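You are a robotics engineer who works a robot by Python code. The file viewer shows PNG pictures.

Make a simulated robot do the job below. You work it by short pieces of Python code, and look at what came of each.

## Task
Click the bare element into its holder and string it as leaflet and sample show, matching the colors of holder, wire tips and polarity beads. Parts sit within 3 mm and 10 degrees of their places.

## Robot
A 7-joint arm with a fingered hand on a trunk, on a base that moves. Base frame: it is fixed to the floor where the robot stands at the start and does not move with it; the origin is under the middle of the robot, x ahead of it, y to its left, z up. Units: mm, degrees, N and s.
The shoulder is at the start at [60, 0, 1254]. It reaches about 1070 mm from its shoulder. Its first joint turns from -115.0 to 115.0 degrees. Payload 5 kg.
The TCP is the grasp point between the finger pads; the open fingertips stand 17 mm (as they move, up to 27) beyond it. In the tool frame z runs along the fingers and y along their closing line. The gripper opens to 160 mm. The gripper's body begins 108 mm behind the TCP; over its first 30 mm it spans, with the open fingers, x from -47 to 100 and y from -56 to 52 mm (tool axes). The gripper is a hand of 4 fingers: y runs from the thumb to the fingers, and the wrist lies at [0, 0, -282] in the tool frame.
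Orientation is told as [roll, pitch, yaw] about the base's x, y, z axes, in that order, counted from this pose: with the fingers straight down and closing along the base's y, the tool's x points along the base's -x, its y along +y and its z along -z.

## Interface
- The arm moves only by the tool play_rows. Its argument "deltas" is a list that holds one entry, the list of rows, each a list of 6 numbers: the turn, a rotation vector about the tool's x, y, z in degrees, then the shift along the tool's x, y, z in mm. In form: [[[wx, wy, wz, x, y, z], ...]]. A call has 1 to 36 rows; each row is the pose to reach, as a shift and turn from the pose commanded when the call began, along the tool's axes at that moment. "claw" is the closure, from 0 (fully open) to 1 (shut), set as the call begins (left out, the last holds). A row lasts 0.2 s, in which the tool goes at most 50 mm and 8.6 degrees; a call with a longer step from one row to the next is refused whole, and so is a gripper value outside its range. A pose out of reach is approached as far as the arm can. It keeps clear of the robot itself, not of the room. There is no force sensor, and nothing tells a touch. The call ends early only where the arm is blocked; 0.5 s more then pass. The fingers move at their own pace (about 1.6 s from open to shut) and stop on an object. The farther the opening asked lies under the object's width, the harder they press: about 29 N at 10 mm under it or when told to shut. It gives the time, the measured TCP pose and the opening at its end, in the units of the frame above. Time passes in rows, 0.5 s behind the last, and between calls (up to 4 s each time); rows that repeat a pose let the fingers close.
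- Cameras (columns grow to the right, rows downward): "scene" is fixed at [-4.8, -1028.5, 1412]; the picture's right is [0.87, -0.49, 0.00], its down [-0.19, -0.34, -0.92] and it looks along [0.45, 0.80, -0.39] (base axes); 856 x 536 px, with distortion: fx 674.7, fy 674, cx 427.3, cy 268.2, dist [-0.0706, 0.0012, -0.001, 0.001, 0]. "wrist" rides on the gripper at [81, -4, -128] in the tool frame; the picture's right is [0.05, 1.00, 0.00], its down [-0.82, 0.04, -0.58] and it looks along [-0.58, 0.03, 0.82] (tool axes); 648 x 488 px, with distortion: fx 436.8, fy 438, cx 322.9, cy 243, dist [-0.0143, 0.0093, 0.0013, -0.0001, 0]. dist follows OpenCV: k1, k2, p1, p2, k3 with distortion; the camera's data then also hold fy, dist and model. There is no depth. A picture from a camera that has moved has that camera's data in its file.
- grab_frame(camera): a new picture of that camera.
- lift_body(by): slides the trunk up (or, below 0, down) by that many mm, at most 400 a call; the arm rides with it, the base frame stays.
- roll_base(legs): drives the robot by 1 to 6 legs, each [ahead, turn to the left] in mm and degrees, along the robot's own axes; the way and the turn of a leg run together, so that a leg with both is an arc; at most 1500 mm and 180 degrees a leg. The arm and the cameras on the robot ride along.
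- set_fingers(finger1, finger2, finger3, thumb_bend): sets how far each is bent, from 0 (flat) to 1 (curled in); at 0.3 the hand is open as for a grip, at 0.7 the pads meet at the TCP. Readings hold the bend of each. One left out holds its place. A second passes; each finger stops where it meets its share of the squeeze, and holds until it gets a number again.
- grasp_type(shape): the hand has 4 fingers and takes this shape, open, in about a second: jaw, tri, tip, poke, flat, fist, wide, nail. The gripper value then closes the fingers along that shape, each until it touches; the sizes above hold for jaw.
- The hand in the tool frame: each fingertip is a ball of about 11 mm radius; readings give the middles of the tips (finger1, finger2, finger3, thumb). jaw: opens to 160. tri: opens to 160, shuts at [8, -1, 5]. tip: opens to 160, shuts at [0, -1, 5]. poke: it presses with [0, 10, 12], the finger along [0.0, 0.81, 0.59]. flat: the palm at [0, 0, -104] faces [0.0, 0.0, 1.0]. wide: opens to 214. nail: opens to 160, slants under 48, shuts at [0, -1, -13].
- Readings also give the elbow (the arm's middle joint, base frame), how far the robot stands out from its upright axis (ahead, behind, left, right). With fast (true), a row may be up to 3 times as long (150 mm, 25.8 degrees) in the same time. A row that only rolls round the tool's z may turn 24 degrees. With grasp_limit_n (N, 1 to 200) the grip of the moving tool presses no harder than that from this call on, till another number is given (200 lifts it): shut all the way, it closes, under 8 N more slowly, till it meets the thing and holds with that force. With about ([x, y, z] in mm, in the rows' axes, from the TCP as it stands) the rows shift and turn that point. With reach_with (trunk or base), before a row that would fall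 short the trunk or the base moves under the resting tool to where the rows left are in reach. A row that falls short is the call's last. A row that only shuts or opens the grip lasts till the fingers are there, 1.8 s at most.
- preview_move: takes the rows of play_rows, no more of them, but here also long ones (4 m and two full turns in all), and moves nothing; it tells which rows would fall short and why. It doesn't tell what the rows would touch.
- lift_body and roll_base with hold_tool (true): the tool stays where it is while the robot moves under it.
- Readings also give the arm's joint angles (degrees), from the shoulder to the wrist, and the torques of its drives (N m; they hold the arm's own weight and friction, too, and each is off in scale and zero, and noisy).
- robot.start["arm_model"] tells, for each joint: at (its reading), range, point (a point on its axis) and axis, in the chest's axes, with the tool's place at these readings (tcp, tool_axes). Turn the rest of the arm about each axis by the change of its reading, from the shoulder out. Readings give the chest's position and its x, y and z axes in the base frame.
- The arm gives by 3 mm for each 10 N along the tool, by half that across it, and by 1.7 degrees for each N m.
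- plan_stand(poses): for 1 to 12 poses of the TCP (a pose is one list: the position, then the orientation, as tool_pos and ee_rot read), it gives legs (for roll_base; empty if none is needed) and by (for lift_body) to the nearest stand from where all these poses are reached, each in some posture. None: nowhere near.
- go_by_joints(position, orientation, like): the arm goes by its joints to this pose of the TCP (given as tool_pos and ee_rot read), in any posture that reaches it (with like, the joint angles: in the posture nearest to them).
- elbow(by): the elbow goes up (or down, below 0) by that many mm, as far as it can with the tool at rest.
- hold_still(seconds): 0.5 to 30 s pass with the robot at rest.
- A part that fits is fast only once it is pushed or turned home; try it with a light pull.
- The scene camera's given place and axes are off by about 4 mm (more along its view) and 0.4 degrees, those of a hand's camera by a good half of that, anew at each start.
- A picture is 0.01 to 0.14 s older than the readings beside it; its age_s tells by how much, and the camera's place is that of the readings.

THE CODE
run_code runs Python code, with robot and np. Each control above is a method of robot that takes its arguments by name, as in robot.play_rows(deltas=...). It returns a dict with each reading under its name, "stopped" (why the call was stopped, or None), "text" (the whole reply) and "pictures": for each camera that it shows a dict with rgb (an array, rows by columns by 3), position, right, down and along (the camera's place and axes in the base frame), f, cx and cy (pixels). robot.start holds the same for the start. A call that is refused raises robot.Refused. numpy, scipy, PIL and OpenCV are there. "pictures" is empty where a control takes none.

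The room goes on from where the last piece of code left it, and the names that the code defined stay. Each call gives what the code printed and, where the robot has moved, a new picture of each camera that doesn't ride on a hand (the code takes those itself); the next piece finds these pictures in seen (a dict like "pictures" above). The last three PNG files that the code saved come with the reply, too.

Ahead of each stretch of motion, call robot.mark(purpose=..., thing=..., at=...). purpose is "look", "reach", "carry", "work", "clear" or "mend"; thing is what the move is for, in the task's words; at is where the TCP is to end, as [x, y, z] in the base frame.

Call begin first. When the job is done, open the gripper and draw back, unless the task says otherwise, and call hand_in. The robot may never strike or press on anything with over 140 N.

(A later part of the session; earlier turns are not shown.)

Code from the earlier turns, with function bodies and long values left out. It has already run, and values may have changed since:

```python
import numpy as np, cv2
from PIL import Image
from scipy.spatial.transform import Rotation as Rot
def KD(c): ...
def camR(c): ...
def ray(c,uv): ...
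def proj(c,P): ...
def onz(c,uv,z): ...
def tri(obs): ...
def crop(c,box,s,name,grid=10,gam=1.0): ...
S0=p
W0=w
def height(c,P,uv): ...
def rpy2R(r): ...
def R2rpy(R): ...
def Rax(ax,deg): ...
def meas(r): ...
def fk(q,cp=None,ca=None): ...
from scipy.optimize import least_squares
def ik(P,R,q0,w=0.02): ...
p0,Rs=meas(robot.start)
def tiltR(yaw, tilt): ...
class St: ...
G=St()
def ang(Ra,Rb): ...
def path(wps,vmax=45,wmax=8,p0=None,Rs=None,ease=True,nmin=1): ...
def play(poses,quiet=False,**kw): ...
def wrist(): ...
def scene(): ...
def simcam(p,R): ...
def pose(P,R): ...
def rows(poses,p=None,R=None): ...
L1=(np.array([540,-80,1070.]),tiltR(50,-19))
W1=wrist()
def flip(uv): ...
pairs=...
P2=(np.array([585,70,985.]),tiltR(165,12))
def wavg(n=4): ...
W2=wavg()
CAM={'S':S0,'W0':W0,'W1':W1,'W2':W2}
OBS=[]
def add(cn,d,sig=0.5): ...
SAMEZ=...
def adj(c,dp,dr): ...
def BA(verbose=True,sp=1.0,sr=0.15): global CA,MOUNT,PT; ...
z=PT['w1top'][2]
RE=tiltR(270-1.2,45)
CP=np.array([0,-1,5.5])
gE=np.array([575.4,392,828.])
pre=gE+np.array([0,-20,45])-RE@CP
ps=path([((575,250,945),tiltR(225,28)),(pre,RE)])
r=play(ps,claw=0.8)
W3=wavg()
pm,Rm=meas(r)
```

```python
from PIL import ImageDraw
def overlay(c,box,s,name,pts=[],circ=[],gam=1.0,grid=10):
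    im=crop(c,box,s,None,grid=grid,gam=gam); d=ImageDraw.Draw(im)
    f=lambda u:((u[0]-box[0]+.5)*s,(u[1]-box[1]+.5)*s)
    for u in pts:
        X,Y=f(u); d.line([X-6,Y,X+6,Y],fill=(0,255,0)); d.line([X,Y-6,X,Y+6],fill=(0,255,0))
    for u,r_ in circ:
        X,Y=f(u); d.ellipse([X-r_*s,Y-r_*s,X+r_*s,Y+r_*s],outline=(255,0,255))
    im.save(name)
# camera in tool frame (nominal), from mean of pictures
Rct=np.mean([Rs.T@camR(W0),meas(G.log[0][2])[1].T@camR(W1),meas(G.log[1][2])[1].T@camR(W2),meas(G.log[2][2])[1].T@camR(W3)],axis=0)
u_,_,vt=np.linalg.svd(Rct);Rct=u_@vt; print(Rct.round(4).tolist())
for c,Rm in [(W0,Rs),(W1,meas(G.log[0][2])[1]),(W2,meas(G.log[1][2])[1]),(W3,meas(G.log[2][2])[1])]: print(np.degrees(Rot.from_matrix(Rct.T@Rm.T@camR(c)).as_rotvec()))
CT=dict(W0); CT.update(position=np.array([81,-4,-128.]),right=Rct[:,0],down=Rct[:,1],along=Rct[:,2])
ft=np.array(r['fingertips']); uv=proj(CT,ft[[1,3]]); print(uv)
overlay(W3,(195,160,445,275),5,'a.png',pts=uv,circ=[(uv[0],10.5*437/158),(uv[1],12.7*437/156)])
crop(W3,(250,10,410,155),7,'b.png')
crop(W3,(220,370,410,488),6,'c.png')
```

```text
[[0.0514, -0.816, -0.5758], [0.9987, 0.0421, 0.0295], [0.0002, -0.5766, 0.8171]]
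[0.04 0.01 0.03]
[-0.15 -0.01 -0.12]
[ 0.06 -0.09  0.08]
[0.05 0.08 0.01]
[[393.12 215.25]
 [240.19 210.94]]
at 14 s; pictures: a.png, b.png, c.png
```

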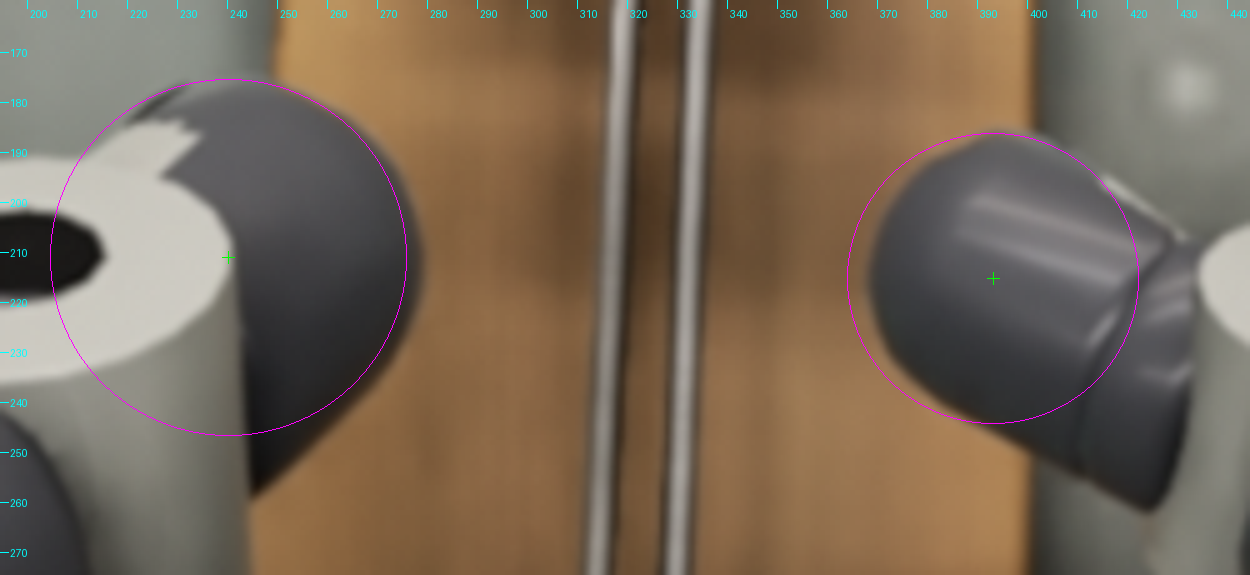

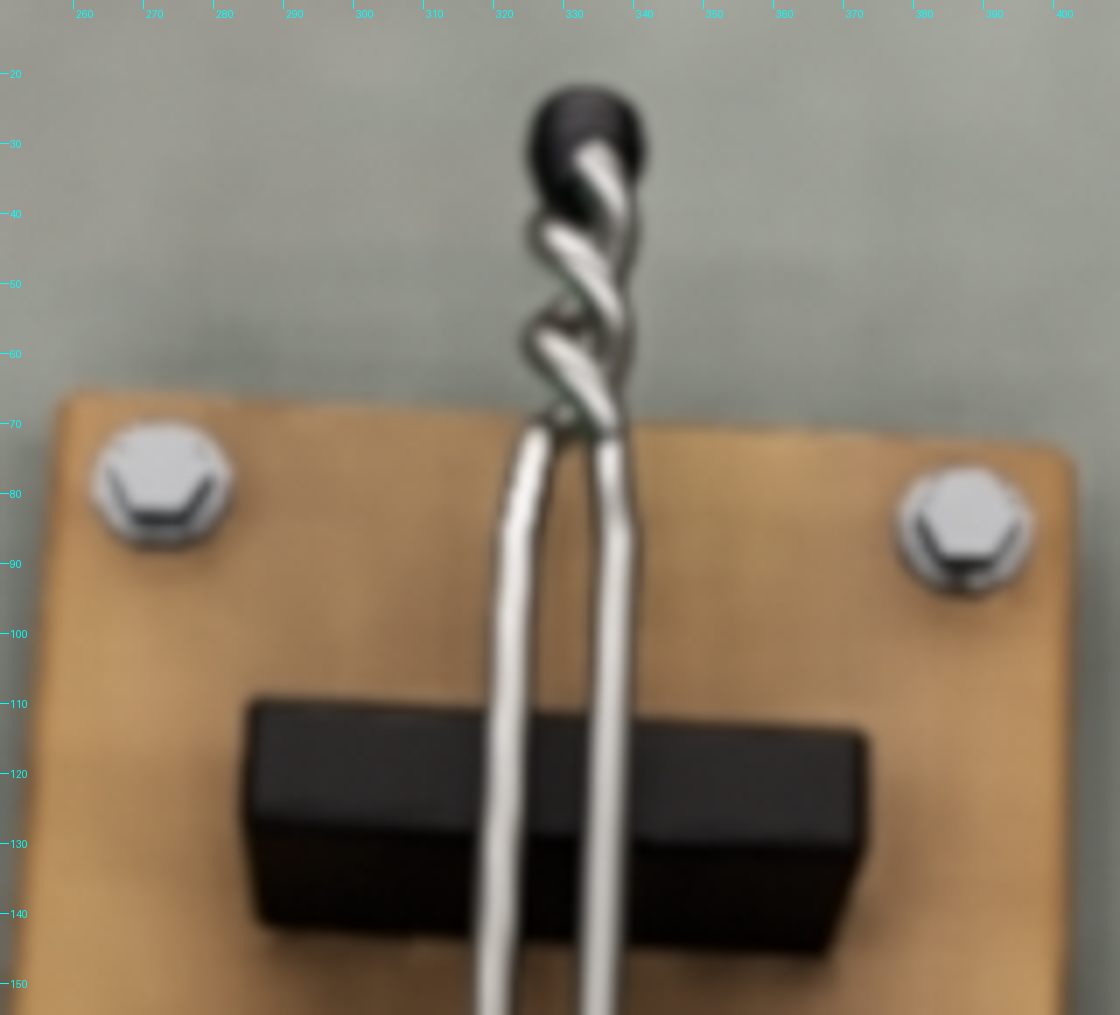

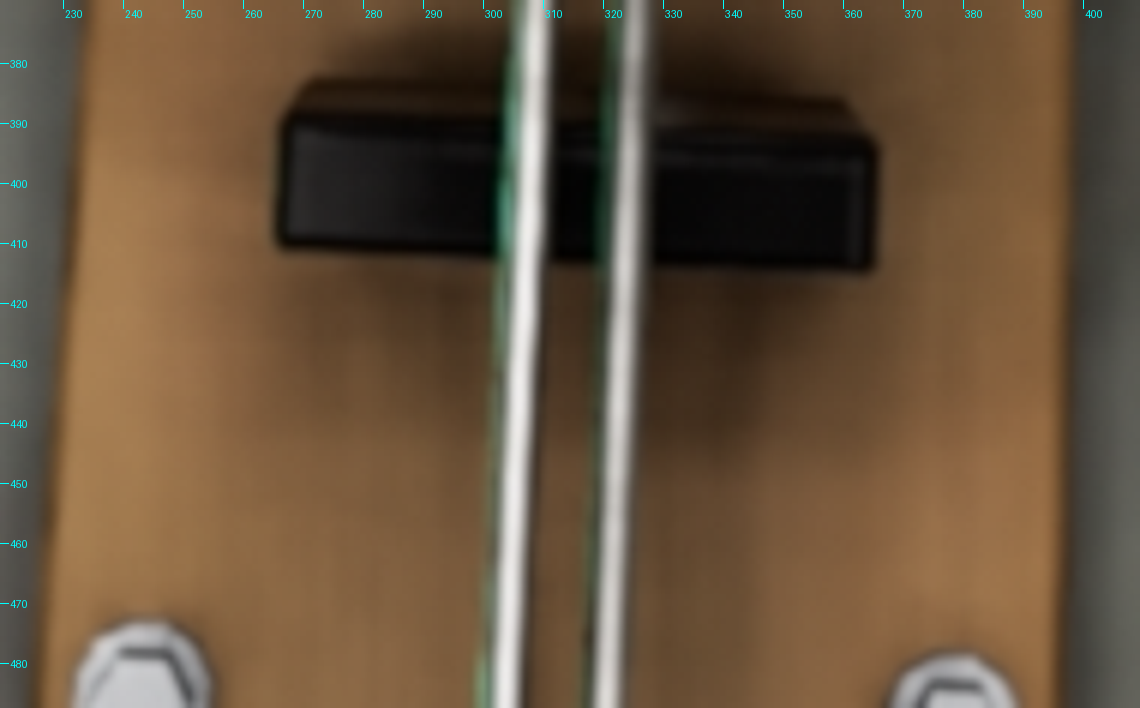

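```python
CAM['W3']=W3
add('W3',{'junc':(333.3,30),'rs FL':(272.3,76.3),'rs BL':(387.5,82.7),'rs FR':(243.3,487),'s1F':(285,109.3),'s1B':(373.7,114.3),'s2F':(266.3,388),'s2B':(365.7,392)})
add('W1',{'s1F':(531,274.8),'s1B':(502,284),'s2F':(503,230),'s2B':(469.7,241.7),'rs BL':(498.7,284)},.7)
SAMEZ+= [['s1F','s1B','s2F','s2B']]; SAMEZ[3].append('rs BL')
BA()
for k in ['junc','yel','red','s1F','s1B','s2F','s2B','rs FL','rs FR','rs BL','hole','pFR','w1top']: print(k,PT[k])
zw=PT['s1F'][2]+1.3
c=CA['W3']
for a,b in [((322,100),(337,100)),((319.8,150),(335.3,150)),((316.7,215),(332.5,215)),((307,400),(324,400)),((303,480),(320.5,480))]:
    A,B=onz(c,a,zw),onz(c,b,zw); print((A+B)/2,np.linalg.norm(A-B))
print('end',onz(c,(333.3,21.7),zw),'twist end',onz(c,(331,71),zw),'taper end',onz(c,(330.5,86),zw),'ball d',onz(c,(341.7,30),zw)-onz(c,(325,30),zw),'sup near',onz(c,(329,129),zw-1.3))
# true pinch point in the camera frame -> base
def c2b(c,Pc): return np.array(c['position'])+camR(c)@Pc
def b2c(c,P): return camR(c).T@(np.array(P)-np.array(c['position']))
def t2c(Pt): return b2c(CT,Pt)+np.array([1.3,0,0])
print('mid between pads',c2b(c,t2c([0.2,-0.7,5])), 'cmd',G.p+G.R@np.array([0.2,-0.7,5]))
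```

```text
mount [-0.4   0.69 -0.83  0.04 -0.02  0.03] cost 11.79742838789106
S [ 1.84 -2.25 -0.66  0.24 -0.06  0.08] rms 0.22 []
W0 [-0.17  0.23  0.    0.03  0.01  0.06] rms 0.2 []
W1 [ 0.02 -0.08 -0.22 -0.03  0.05 -0.06] rms 0.26 []
W2 [ 0.07  0.27  0.64  0.02 -0.01 -0.04] rms 0.14 []
W3 [-0.03 -0.29 -0.35 -0.04 -0.01  0.03] rms 0.05 []
junc [578.18 476.44 827.89]
yel [568.64 237.97 828.84]
red [575.69 237.68 828.84]
s1F [555.49 433.61 826.39]
s1B [598.67 432.55 826.4 ]
s2F [552.01 304.1  826.39]
s2B [595.24 303.13 826.39]
rs FL [546.86 460.51 810.05]
rs FR [541.89 258.61 810.06]
rs BL [608.51 459.15 810.07]
hole [586.72  48.85 836.94]
pFR [541.71  -8.5  810.14]
w1top [ 541.74 -139.94  826.18]
[576.98 438.58 827.69] 7.299022312896434
[576.5  412.92 827.69] 7.374342662823975
[575.72 381.23 827.69] 7.308833395668103
[573.42 299.7  827.69] 7.312101808009177
[572.59 267.79 827.69] 7.312832930975861
end [578.14 481.25 827.69] twist end [577.44 454.02 827.69] taper end [577.33 445.98 827.69] ball d [8.39 0.35 0.  ] sup near [577.04 424.16 826.39]
mid between pads [574.31 370.9  873.17] cmd [575.7  371.78 873.49]
at 14 s; pictures: none, as the robot has not moved
```

```python
CP=np.array([0.2,-0.7,5.])
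RE=tiltR(270-1.45,45)
robot.mark(purpose='reach',thing='bare element',at=[577,399,831])
g=np.array([577.4,402.5,828.2])
r=play(path([(g-RE@CP,RE)],vmax=20)); print(r['fingertips'],r['bend'])
W4=wavg(); crop(W4,(0,0,648,488),2,'a.png',grid=50)
crop(W4,(240,0,420,270),4,'b.png')
```

```text
t 15.7 pos [576.7 401.2 832.3] err [-1.31  2.39  0.71] rot err [0.01 0.35 0.2 ] w 31.9 q [23.1, 90.2, 60.4, 97.7, -71.6, 21.1, 47.7] stop None
[[30.2, 121.8, -12.3], [0.1, 25.4, 5.9], [-30.8, 122.2, -13.6], [0.3, -29.0, 3.9]] [0.03, 0.62, 0.02, 0.62]
at 16 s; pictures: scene, a.png, b.png
```

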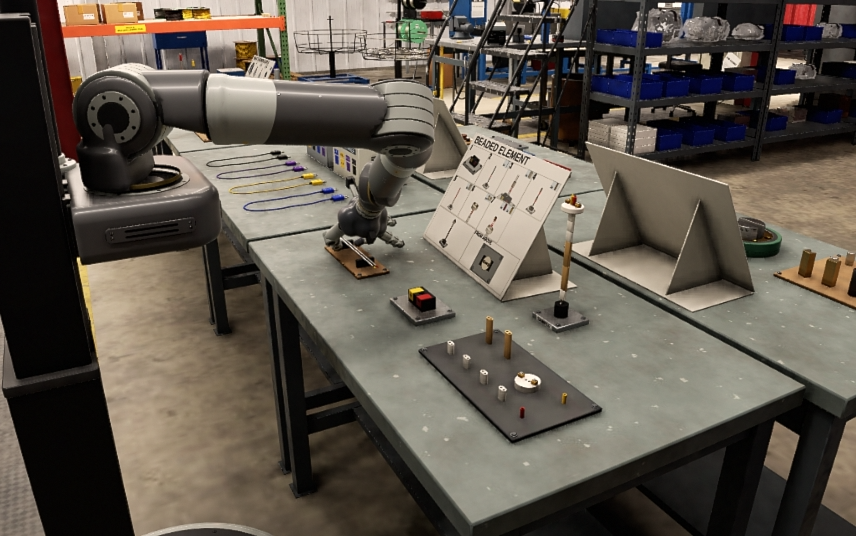

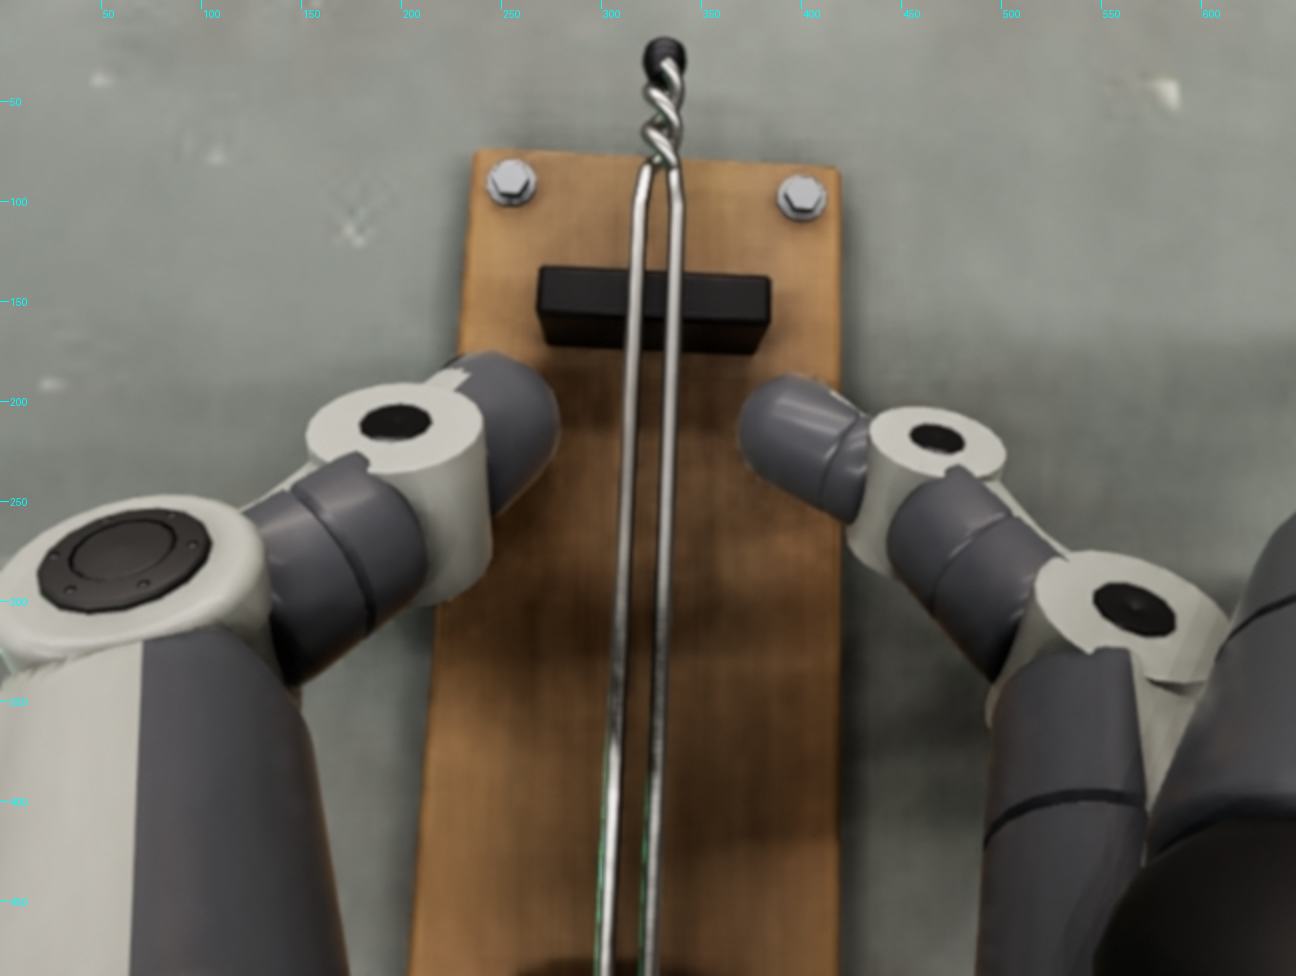

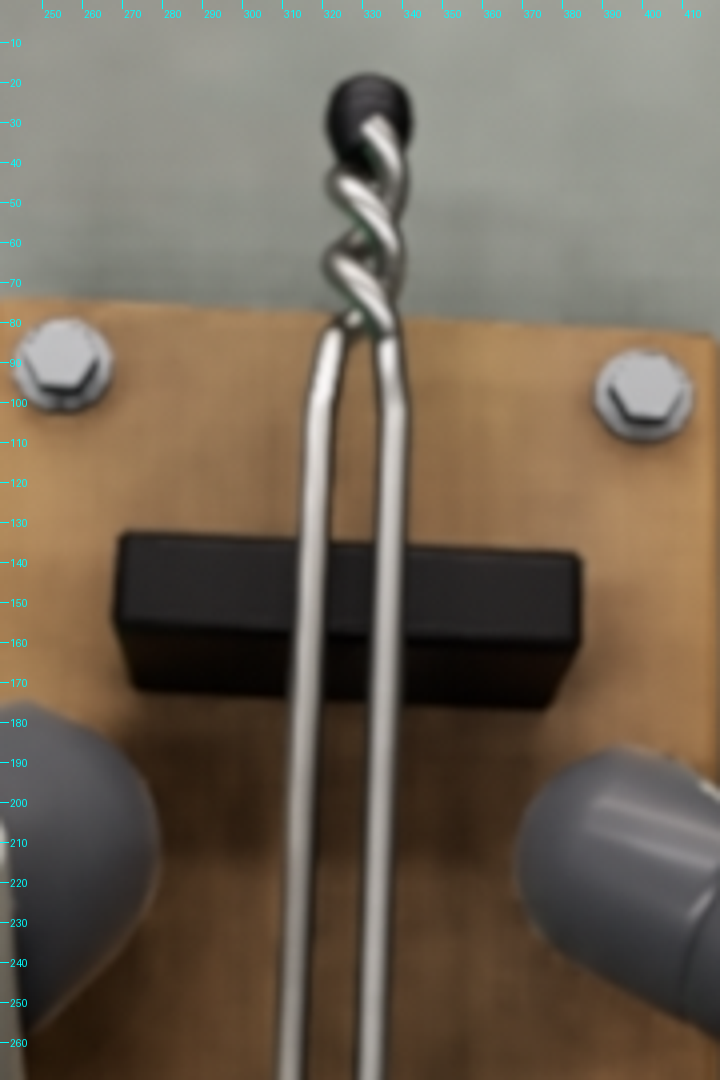

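```python
CAM['W4']=W4
add('W4',{'junc':(331.7,28.7),'rs FL':(254.7,88.7),'rs BL':(400.7,96.3),'s1F':(269.3,132),'s1B':(385,137.5)},.4)
BA()
c=CA['W4']; print({k:PT[k] for k in ['junc','s1F','s1B','hole']})
print('pinch',c2b(c,t2c(CP)),'f2',c2b(c,t2c(r['fingertips'][1])),'th',c2b(c,t2c(r['fingertips'][3])), 'cmd',G.p+G.R@CP)
print('junction in cam',b2c(c,PT['junc']), 'in tool',Rct@(b2c(c,PT['junc'])-[1.3,0,0])+CT['position'])
```

```text
mount [-0.56  0.27 -0.7   0.05 -0.04  0.05] cost 14.584236618873382
S [ 1.7  -2.52 -0.91  0.24 -0.05  0.05] rms 0.22 []
W0 [-0.16  0.23  0.01  0.03  0.    0.05] rms 0.2 []
W1 [ 0.1  -0.05 -0.21 -0.04  0.03 -0.08] rms 0.26 []
W2 [ 0.1   0.15  0.54 -0.   -0.02 -0.05] rms 0.14 []
W3 [ 0.68 -0.2  -0.67 -0.11 -0.05 -0.  ] rms 0.2 []
W4 [-0.86  0.02  0.37  0.07  0.04  0.03] rms 0.12 []
{'junc': array([578.95, 477.03, 826.99]), 's1F': array([556.16, 434.3 , 825.44]), 's1B': array([599.52, 433.28, 825.45]), 'hole': array([587.13,  48.75, 836.26])}
pinch [577.03 403.05 828.22] f2 [603.13 403.05 827.31] th [548.73 402.96 829.28] cmd [577.4 402.5 828.2]
junction in cam [  3.43 -83.23 169.3 ] in tool [51.54 -0.39 58.31]
at 16 s; pictures: none, as the robot has not moved
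```

```python
r=play([(G.p+[0,0,-1.2],G.R)],claw=0.87)
r=play([(G.p,G.R)]*3,claw=1.0,grasp_limit_n=25); print(r['fingertips'],r['bend'])
W5=wavg(); crop(W5,(0,0,648,488),2,'a.png',grid=50)
crop(W5,(240,0,420,270),4,'b.png')
```

```text
t 16.4 pos [577.  399.2 829.5] err [-1.01  0.39 -0.89] rot err [0.01 0.35 0.2 ] w 21.3 q [23.2, 90.3, 60.3, 97.7, -71.6, 21.0, 47.7] stop None
t 18.3 pos [577.  399.3 829.3] err [-1.01  0.49 -1.09] rot err [0.01 0.35 0.2 ] w 0.1 q [23.2, 90.3, 60.3, 97.7, -71.6, 21.0, 47.7] stop None
[[29.4, 124.7, -13.7], [-0.3, 7.1, 5.0], [-29.1, 123.0, -12.9], [-0.4, -11.0, 4.2]] [0.02, 0.72, 0.03, 0.7]
at 18 s; pictures: scene, a.png, b.png
```

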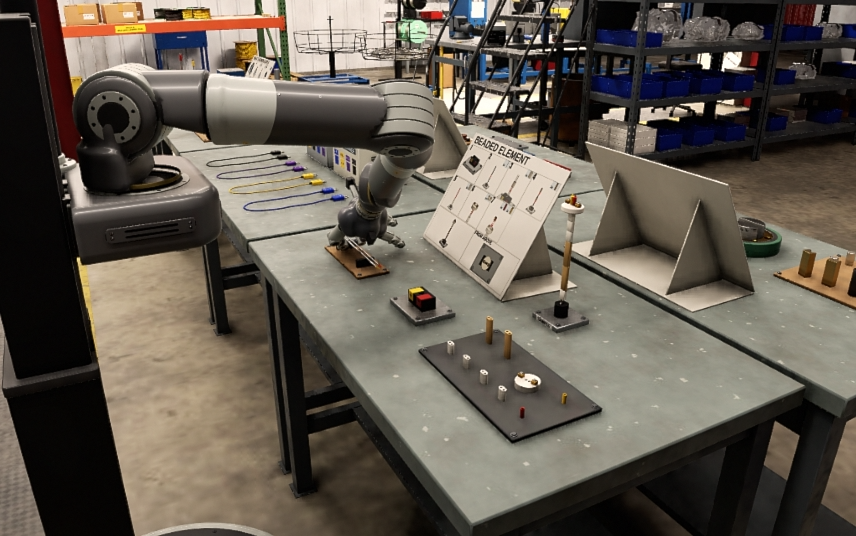

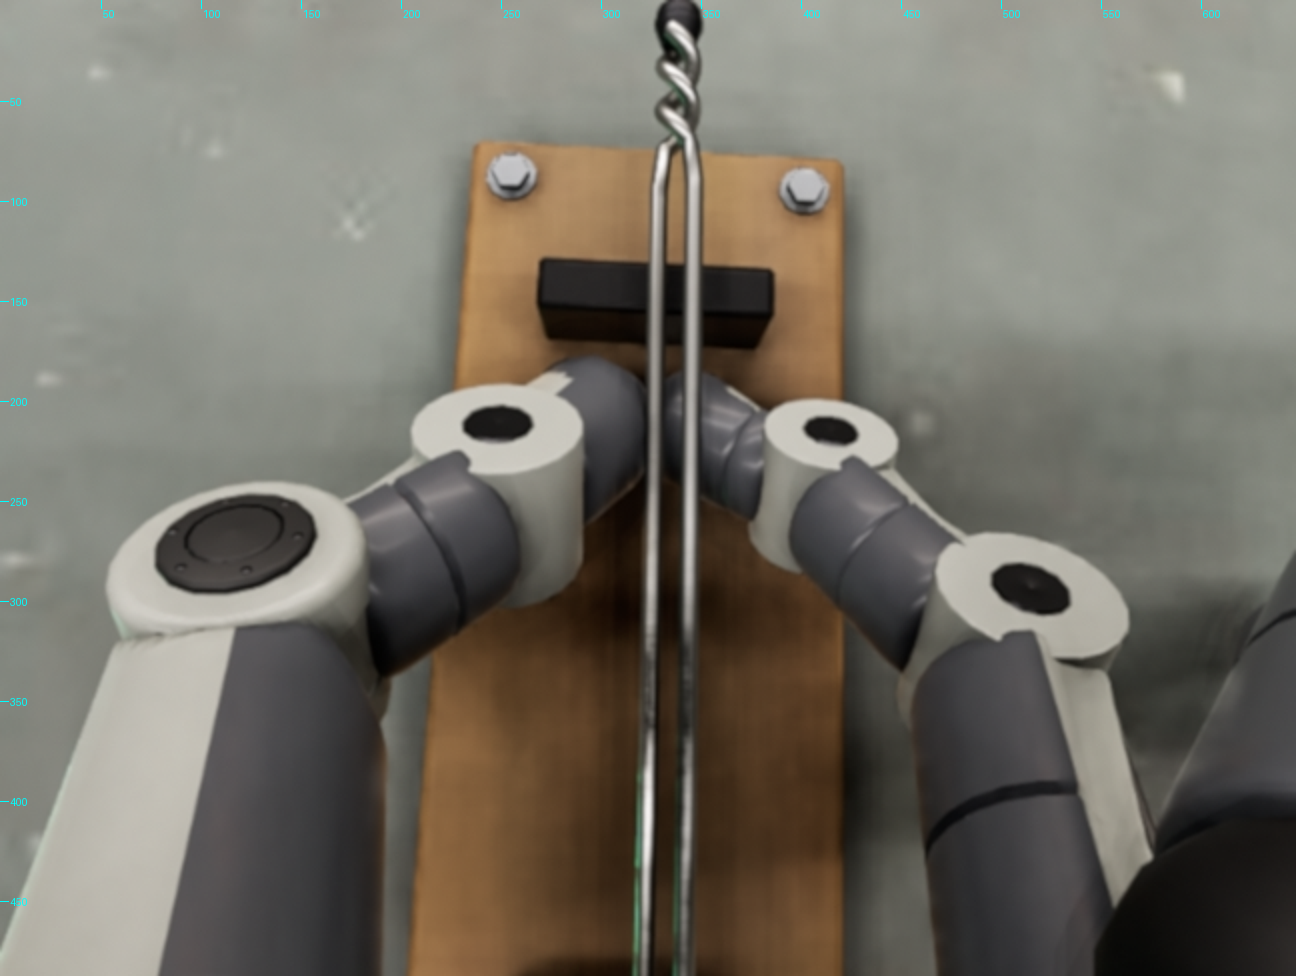

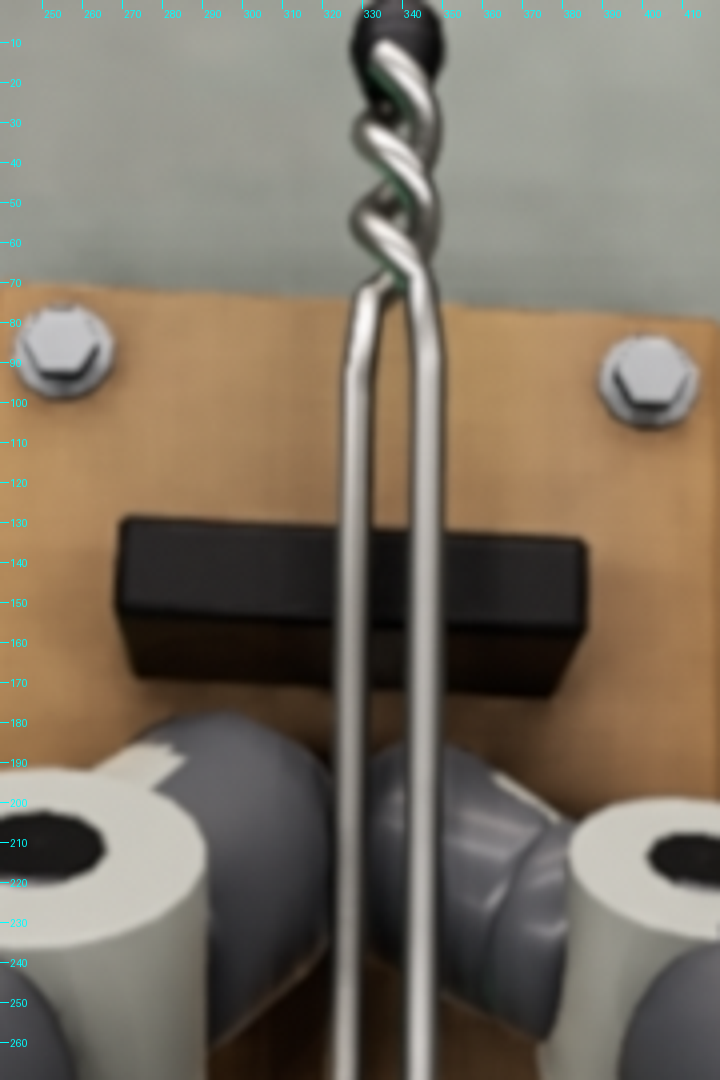

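```python
from scipy.ndimage import map_coordinates, gaussian_filter
def sample(c,uv,ch=None):
    im=c['rgb'].astype(float); uv=np.array(uv,float)
    return np.stack([map_coordinates(im[...,k],[uv[...,1],uv[...,0]],order=3,mode='nearest') for k in range(3)],-1)
def ball_edge(c,cen,rad,a0,a1,span=7):
    pts=[]
    for a in np.radians(np.arange(a0,a1+1,4)):
        rr=np.arange(rad-span,rad+span,.1); d=np.array([np.cos(a),np.sin(a)])
        v=sample(c,np.array(cen)+rr[:,None]*d); g=np.linalg.norm(gaussian_filter(np.gradient(v,axis=0),(5,0)),axis=1)
        pts.append(np.array(cen)+rr[g.argmax()]*d)
    return np.array(pts)
def cone(c,pts):
    K,D=KD(c); n=cv2.undistortPoints(pts[:,None,:],K,D)[:,0]; d=np.c_[n,np.ones(len(n))]; d/=np.linalg.norm(d,axis=1)[:,None]; return d
data=[]
for nm,c,ft in [('W1',W1,G.log[0][2]['fingertips']),('W2',W2,G.log[1][2]['fingertips']),('W3',W3,G.log[2][2]['fingertips']),('W5',W5,r['fingertips'])]:
    allp=[]
    for j,rad,(a0,a1) in [(1,10.3,(130,260)),(3,12.7,(-85,35))]:
        Pc=t2c(ft[j]); uv=proj(CT,ft[j])[0]+[3.7,0]
        if nm=='W5': a0,a1=((265,285) if j==1 else (-100,-40))
        pts=ball_edge(c,uv,rad*437/Pc[2]*(1+.5*(Pc[0]/Pc[2])**2),a0,a1); data.append((nm,j,np.array(ft[j]),cone(c,pts))); allp+=list(pts)
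    if nm in('W2','W1'): overlay(c,(0,140,648,290),2,nm+'.png',pts=allp,grid=50)
def f(x):
    res=[]
    for nm,j,Pt,d in data:
        Pc=b2c(CT,Pt)+x[:3]; res.append((np.linalg.norm(np.cross(d,Pc),axis=1)-x[3 if j==1 else 4]))
    return np.concatenate(res)
s=least_squares(f,[1.3,0,0,10.3,12.7],loss='soft_l1',f_scale=.3); print(s.x,np.sqrt((s.fun**2).mean()))
i=0
for nm,j,Pt,d in data: print(nm,j,s.fun[i:i+len(d)][::3].round(1)); i+=len(d)
S1=scene(); a=crop(S0,(320,220,400,285),8,None); b=crop(S1,(320,220,400,285),8,None)
Image.fromarray(np.hstack([np.array(a),np.array(b)])).save('a.png')
```

```text
[ 1.15 -0.3   2.97 10.06 12.17] 0.5912389361251853
W1 1 [3.4 1.6 0.6 0.3 0.2 0.3 0.5 0.5 0.4 0.4 0.5]
W1 3 [ 0.5  0.3 -0.1  0.1 -0.  -0.2 -0.3  2.5 -0.2  0.4 -0.1]
W2 1 [ 0.3  0.  -0.3 -0.1 -0.4 -0.3 -0.1 -0.1 -0.  -0.  -0. ]
W2 3 [ 0.2 -0.1 -0.1 -0.1 -0.2 -0.2 -0.1 -0.  -0.1  0.1  0.4]
W3 1 [-0.1 -0.1 -0.2 -0.3 -0.3 -0.4 -0.4 -0.4 -0.2 -0.1 -0.1]
W3 3 [ 0.8 -0.1 -0.3 -0.3 -0.3 -0.3 -0.2  0.   0.1  0.   0.3]
W5 1 [ 2.4 -1.4]
W5 3 [ 0.2  0.8  0.3 -0.   0.2  1.5]
at 18 s; pictures: W1.png, W2.png, a.png
```

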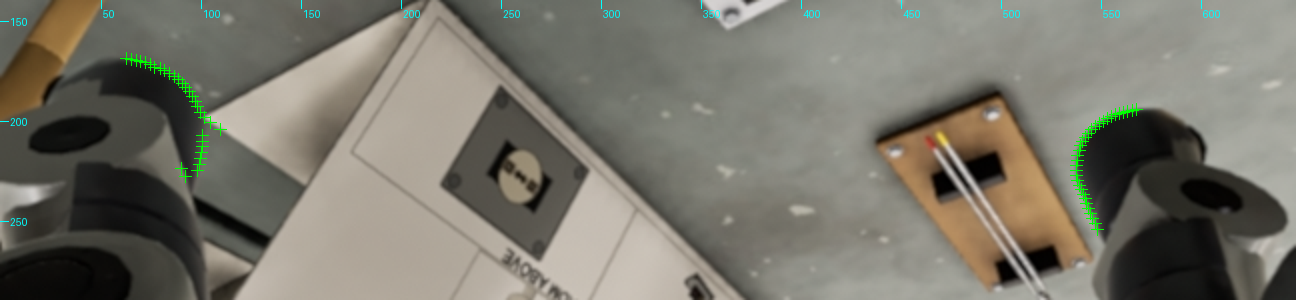

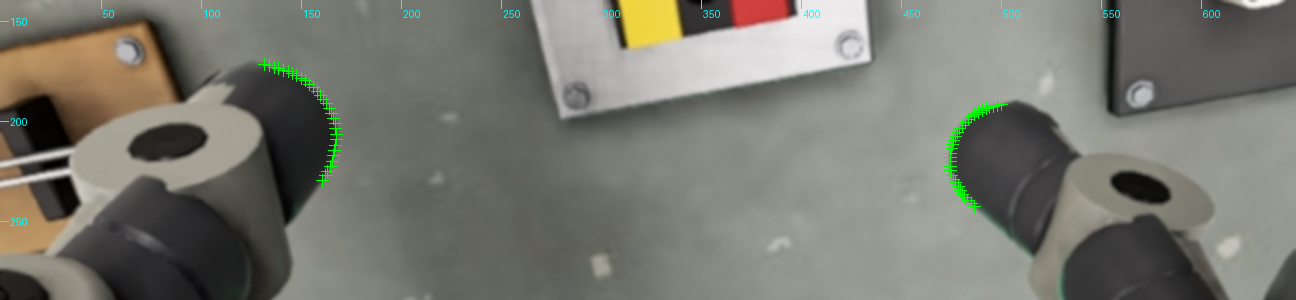

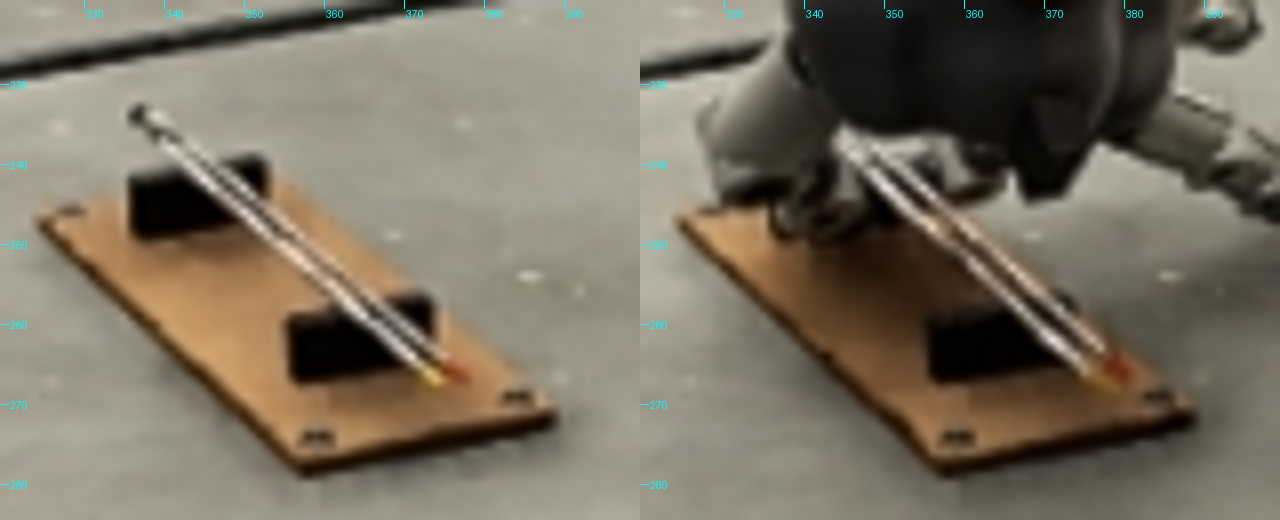

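```python
def track(c0,c1,uv,h=9,srch=14,guess=None,H=None):
    a=cv2.cvtColor(c0['rgb'],cv2.COLOR_RGB2GRAY).astype(np.float32); b=cv2.cvtColor(c1['rgb'],cv2.COLOR_RGB2GRAY).astype(np.float32)
    uv=np.array(uv,float); g=uv if guess is None else np.array(guess,float)
    if H is not None: a=cv2.warpPerspective(a,H,(b.shape[1],b.shape[0]),flags=cv2.INTER_CUBIC); uv=cv2.perspectiveTransform(uv[None,None],H)[0,0]; g=uv if guess is None else g
    T=cv2.getRectSubPix(a,(2*h+1,2*h+1),tuple(map(float,uv))); I=cv2.getRectSubPix(b,(2*(h+srch)+1,)*2,tuple(map(float,g)))
    m=cv2.matchTemplate(I,T,cv2.TM_CCOEFF_NORMED); j,i=np.unravel_index(m.argmax(),m.shape)
    if not(0<i<m.shape[1]-1 and 0<j<m.shape[0]-1): return g,0
    di=.5*(m[j,i-1]-m[j,i+1])/(m[j,i-1]-2*m[j,i]+m[j,i+1]); dj=.5*(m[j-1,i]-m[j+1,i])/(m[j-1,i]-2*m[j,i]+m[j+1,i])
    return g+[i+di-srch,j+dj-srch],m.max()
d5={}
for k,uv in {'rs FL':(254.7,88.7),'rs BL':(400.7,96.3),'s1F':(269.3,132),'s1B':(385,137.5)}.items():
    u,q_=track(W4,W5,uv); d5[k]=u; print(k,u-uv,q_)
# W5 camera = W4 camera shifted
def f(x): return np.r_[(proj(adj(CA['W4'],x,[0,0,0]),[PT[k] for k in d5])-proj(CA['W4'],[PT[k] for k in d5])-np.array([d5[k]-[o for o in OBS if o[0]=='W4' and o[1]==k][0][2] for k in d5])).ravel()]
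s5=least_squares(f,[0,0,-1.]); print('shift',s5.x,s5.fun); c5=adj(CA['W4'],s5.x,[0,0,0])
def wire_x(c,v,x0,x1):
    xs=np.arange(x0,x1,.1); val=np.mean([sample(c,np.c_[xs,np.full_like(xs,v+k)]) for k in range(-3,4)],axis=0); return xs,val
import matplotlib; matplotlib.use('Agg'); import matplotlib.pyplot as plt
fig,ax=plt.subplots(4,2,figsize=(14,10))
for i,v in enumerate([115,145,300,440]):
    for j,c in enumerate([W4,W5]):
        xs,val=wire_x(c,v,290,360); ax[i,j].plot(xs,val); ax[i,j].set_title(str(v)); ax[i,j].set_xticks(range(290,360,5)); ax[i,j].grid()
plt.tight_layout(); plt.savefig('a.png')
```

```text
rs FL [ 0.1  -3.56] 0.9682777
rs BL [ 1.01 -3.83] 0.9843681
s1F [ 0.41 -3.68] 0.9895323
s1B [ 1.52 -3.22] 0.9875755
shift [-0.23 -0.71 -1.63] [ 0.04 -0.01  0.3   0.35 -0.12  0.05 -0.19 -0.34]
Traceback (most recent call last):
  File "code23", line 19, in <module>
    import matplotlib; matplotlib.use('Agg'); import matplotlib.pyplot as plt
    ^^^^^^^^^^^^^^^^^
ModuleNotFoundError: No module named 'matplotlib'
at 18 s; pictures: none, as the robot has not moved
```

```python
strips=[]
for v in [105,145,300,400,460]:
    strips.append(np.hstack([np.array(crop(c,(292,v-4,356,v+5),10,None,grid=5,gam=.7)) for c in (W4,W5)]))
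Image.fromarray(np.vstack(strips)).save('a.png')
def runs(c,v,x0=290,x1=360,thr=9):
    xs,val=wire_x(c,v,x0,x1); sat=(val[:,0]-val[:,2])/(val.sum(1)+20)*100
    m=sat<thr; e=np.flatnonzero(np.diff(m.astype(int))); return xs[e].round(1)
for v in [105,115,290,320,400,460]: print(v,runs(W4,v),runs(W5,v))
```

```text
105 [315.5 322.4 334.7 341.4] [325.1 331.7 342.8 349.8]
115 [315.2 322.  334.3 341. ] [324.9 331.5 342.6 349.7]
290 [307.6 314.  327.6 334.8] [321.3 329.2 339.4 348.2]
320 [305.6 313.1 327.  333.6] [320.8 328.2 339.4 347.9]
400 [300.4 309.7 321.9 331. ] [317.6 327.3 337.8 347. ]
460 [297.4 306.5 319.3 328.5] [316.  325.2 336.1 345.5]
at 18 s; pictures: a.png
```

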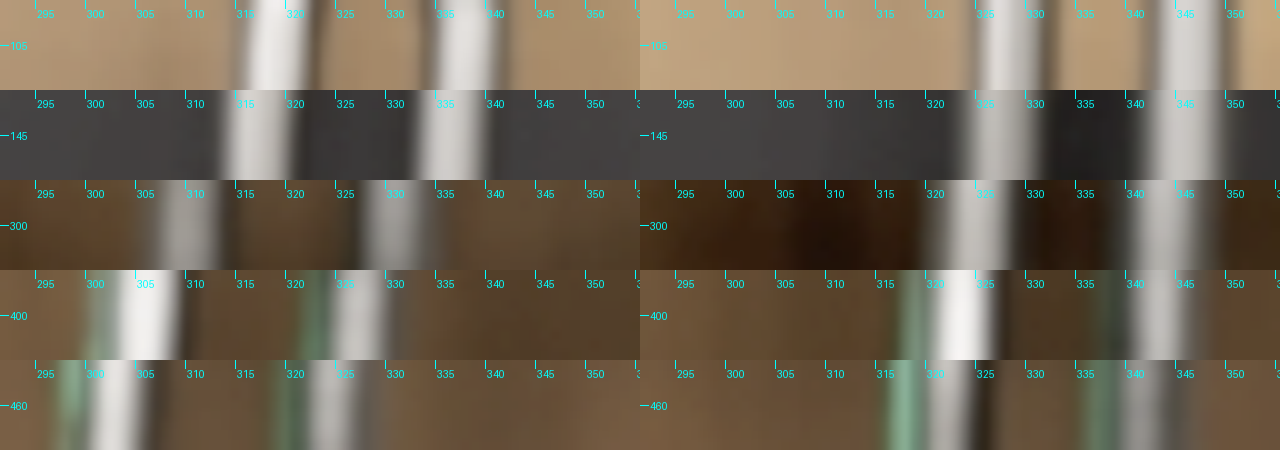

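```python
DC=np.array([1.2,-0.3,3.6])
def t2c(Pt): return b2c(CT,Pt)+DC
robot.mark(purpose='mend',thing='bare element',at=[578,399,834])
r=play([(G.p,G.R)],claw=0.95)
r=play([(G.p,G.R)]*2+[(G.p+[0,0,4],G.R)],claw=0.84); print(r['fingertips'],r['bend'])
W6=wavg(); crop(W6,(0,0,648,488),2,'a.png',grid=50)
for v in [105,115,290,320,400,460]: print(v,runs(W6,v))
```

```text
t 19.4 pos [577.1 399.3 829.4] err [-0.91  0.49 -0.99] rot err [0.01 0.35 0.2 ] w 7.8 q [23.2, 90.3, 60.3, 97.7, -71.6, 21.0, 47.7] stop None
t 20.8 pos [576.7 399.8 835. ] err [-1.31  0.99  0.61] rot err [0.01 0.35 0.2 ] w 25.5 q [23.2, 89.8, 60.5, 98.0, -71.4, 21.1, 47.9] stop None
[[29.8, 122.8, -11.9], [0.7, 22.7, 6.6], [-29.6, 124.2, -14.8], [0.8, -25.7, 3.6]] [0.03, 0.64, 0.01, 0.64]
105 [321.9 328.7 336.6 343. ]
115 [320.4 327.5 338.  344.5]
290 [320.2 326.8 339.9 347.1]
320 [320.  326.9 340.8 347.2]
400 [319.5 327.5 340.5 348.1]
460 [319.9 327.2 341.  348.9]
at 21 s; pictures: scene, a.png
```

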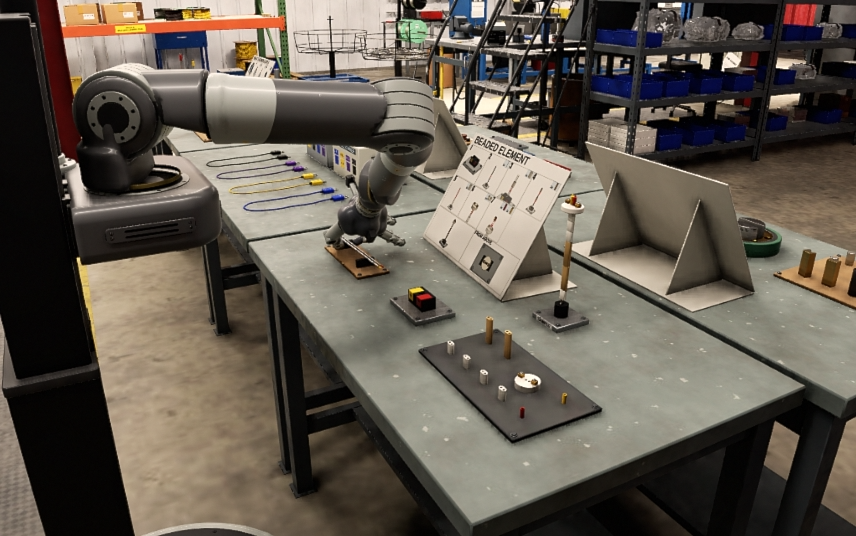

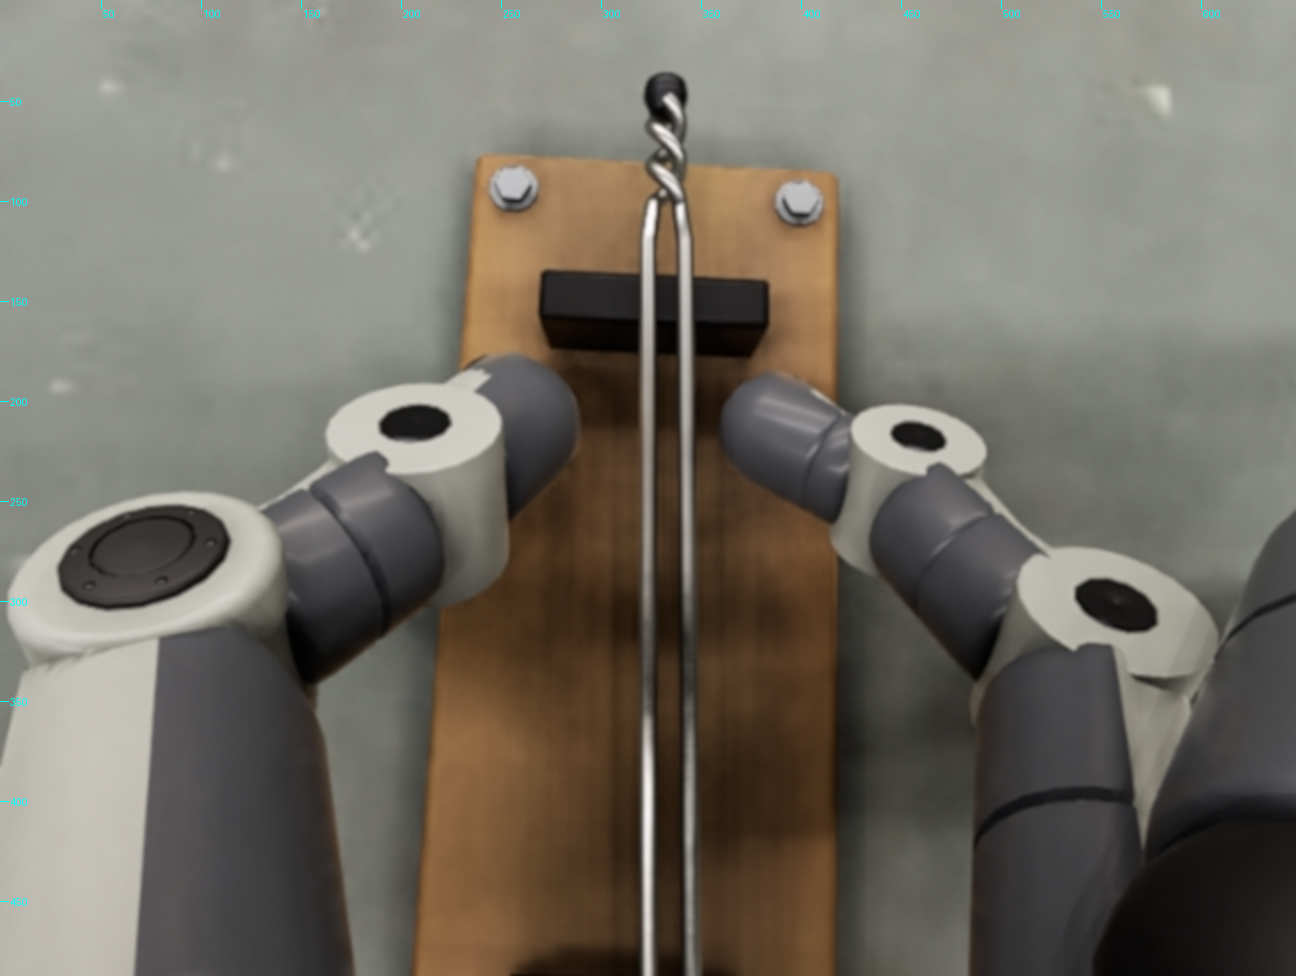

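```python
ref={'rs FL':(254.7,88.7),'rs BL':(400.7,96.3),'s1F':(269.3,132),'s1B':(385,137.5)}
def shiftcam(Wn):
    d={k:track(W4,Wn,uv)[0]-uv for k,uv in ref.items()}; P=[PT[k] for k in d]
    s=least_squares(lambda x:(proj(adj(CA['W4'],x,[0,0,0]),P)-proj(CA['W4'],P)-np.array(list(d.values()))).ravel(),[0,0,0.]); print('shift',s.x,s.fun); return adj(CA['W4'],s.x,[0,0,0])
c6=shiftcam(W6); zw=PT['s1F'][2]+1.4; print('zw',zw)
mids=[]
for v,a,b in [(290,323.5,343.5),(320,323.4,344),(400,323.5,344.3),(460,323.5,345),(125,323.2,342.2)]:
    A,B=onz(c6,(a,v),zw),onz(c6,(b,v),zw); mids.append((A+B)/2); print((A+B)/2,np.linalg.norm(A-B))
mids=np.array(mids); k=np.polyfit(mids[:,1],mids[:,0],1); print('yaw',-np.degrees(np.arctan(k[0])))
print('junc',onz(c6,(332,45.5),zw))
ft=r['fingertips']; print('pinch',c2b(c6,t2c(CP)),'f2',c2b(c6,t2c(ft[1])),'th',c2b(c6,t2c(ft[3])),'cmd',G.p+G.R@CP,'wire x',np.polyval(k,403))
print(runs(W6,125),runs(W6,130))
```

```text
shift [-0.08 -0.46  3.07] [ 0.11 -0.05  0.08  0.29 -0.17 -0.11  0.   -0.1 ]
zw 826.8422785380055
[580.78 375.77 826.84] 7.110994724374415
[580.96 365.31 826.84] 7.240079626968832
[581.3  338.53 826.84] 7.096247790508454
[581.62 319.44 826.84] 7.179929459889259
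[579.83 438.11 826.84] 7.236084638061293
yaw 0.8592688074555856
junc [579.2  471.54 826.84]
pinch [576.94 403.51 827.79] f2 [600.37 404.48 826.84] th [551.95 403.48 829.39] cmd [577.4 402.5 831. ] wire x 580.364559127387
[319.9 326.7 338.6 345.3] [319.9 326.8 338.7 345.3]
at 21 s; pictures: none, as the robot has not moved
```

```python
robot.mark(purpose='reach',thing='bare element',at=[581,399,834])
RE=Rax([0,1,0],-2)@tiltR(270+0.8,45)
g=np.array([580.8,402.0,830.6])
r=play([(g-RE@CP,RE)]*2,claw=0.88)
W7=wavg(2)
r=play([(G.p,G.R)]*3,claw=1.0,grasp_limit_n=7); print(r['fingertips'],r['bend'])
W8=wavg(); crop(W8,(0,0,648,488),2,'a.png',grid=50)
Image.fromarray(np.hstack([np.array(crop(c,(260,20,400,270),4,None)) for c in (W7,W8)])).save('b.png')
for v in [125,290,320,400,460]: print(v,runs(W7,v),runs(W8,v))
```

```text
t 21.7 pos [579.4 398.4 833.1] err [-2.03  0.07 -0.92] rot err [ 0.34  0.46 -0.05] w 18.7 q [23.7, 90.7, 61.2, 97.4, -71.7, 22.3, 43.8] stop None
t 23.4 pos [579.1 398.5 833.2] err [-2.33  0.17 -0.82] rot err [ 0.34  0.46 -0.05] w 6.3 q [23.7, 90.7, 61.2, 97.5, -71.7, 22.3, 43.8] stop None
[[29.9, 108.4, -1.4], [-0.2, 11.7, 6.2], [-29.6, 105.9, -0.3], [-0.4, -15.4, 4.1]] [0.16, 0.69, 0.17, 0.68]
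125 [308.9 315.7 327.8 334.3] [310.9 317.7 329.5 336.2]
290 [304.2 311.4 324.5 331.6] [305.7 313.2 325.8 333.1]
320 [303.6 310.4 324.4 331.1] [305.  311.9 325.5 332.4]
400 [300.9 308.7 322.3 329.8] [302.2 310.1 323.4 331.4]
460 [299.7 306.9 321.2 328.6] [300.8 308.3 322.  329.8]
at 23 s; pictures: scene, a.png, b.png
```

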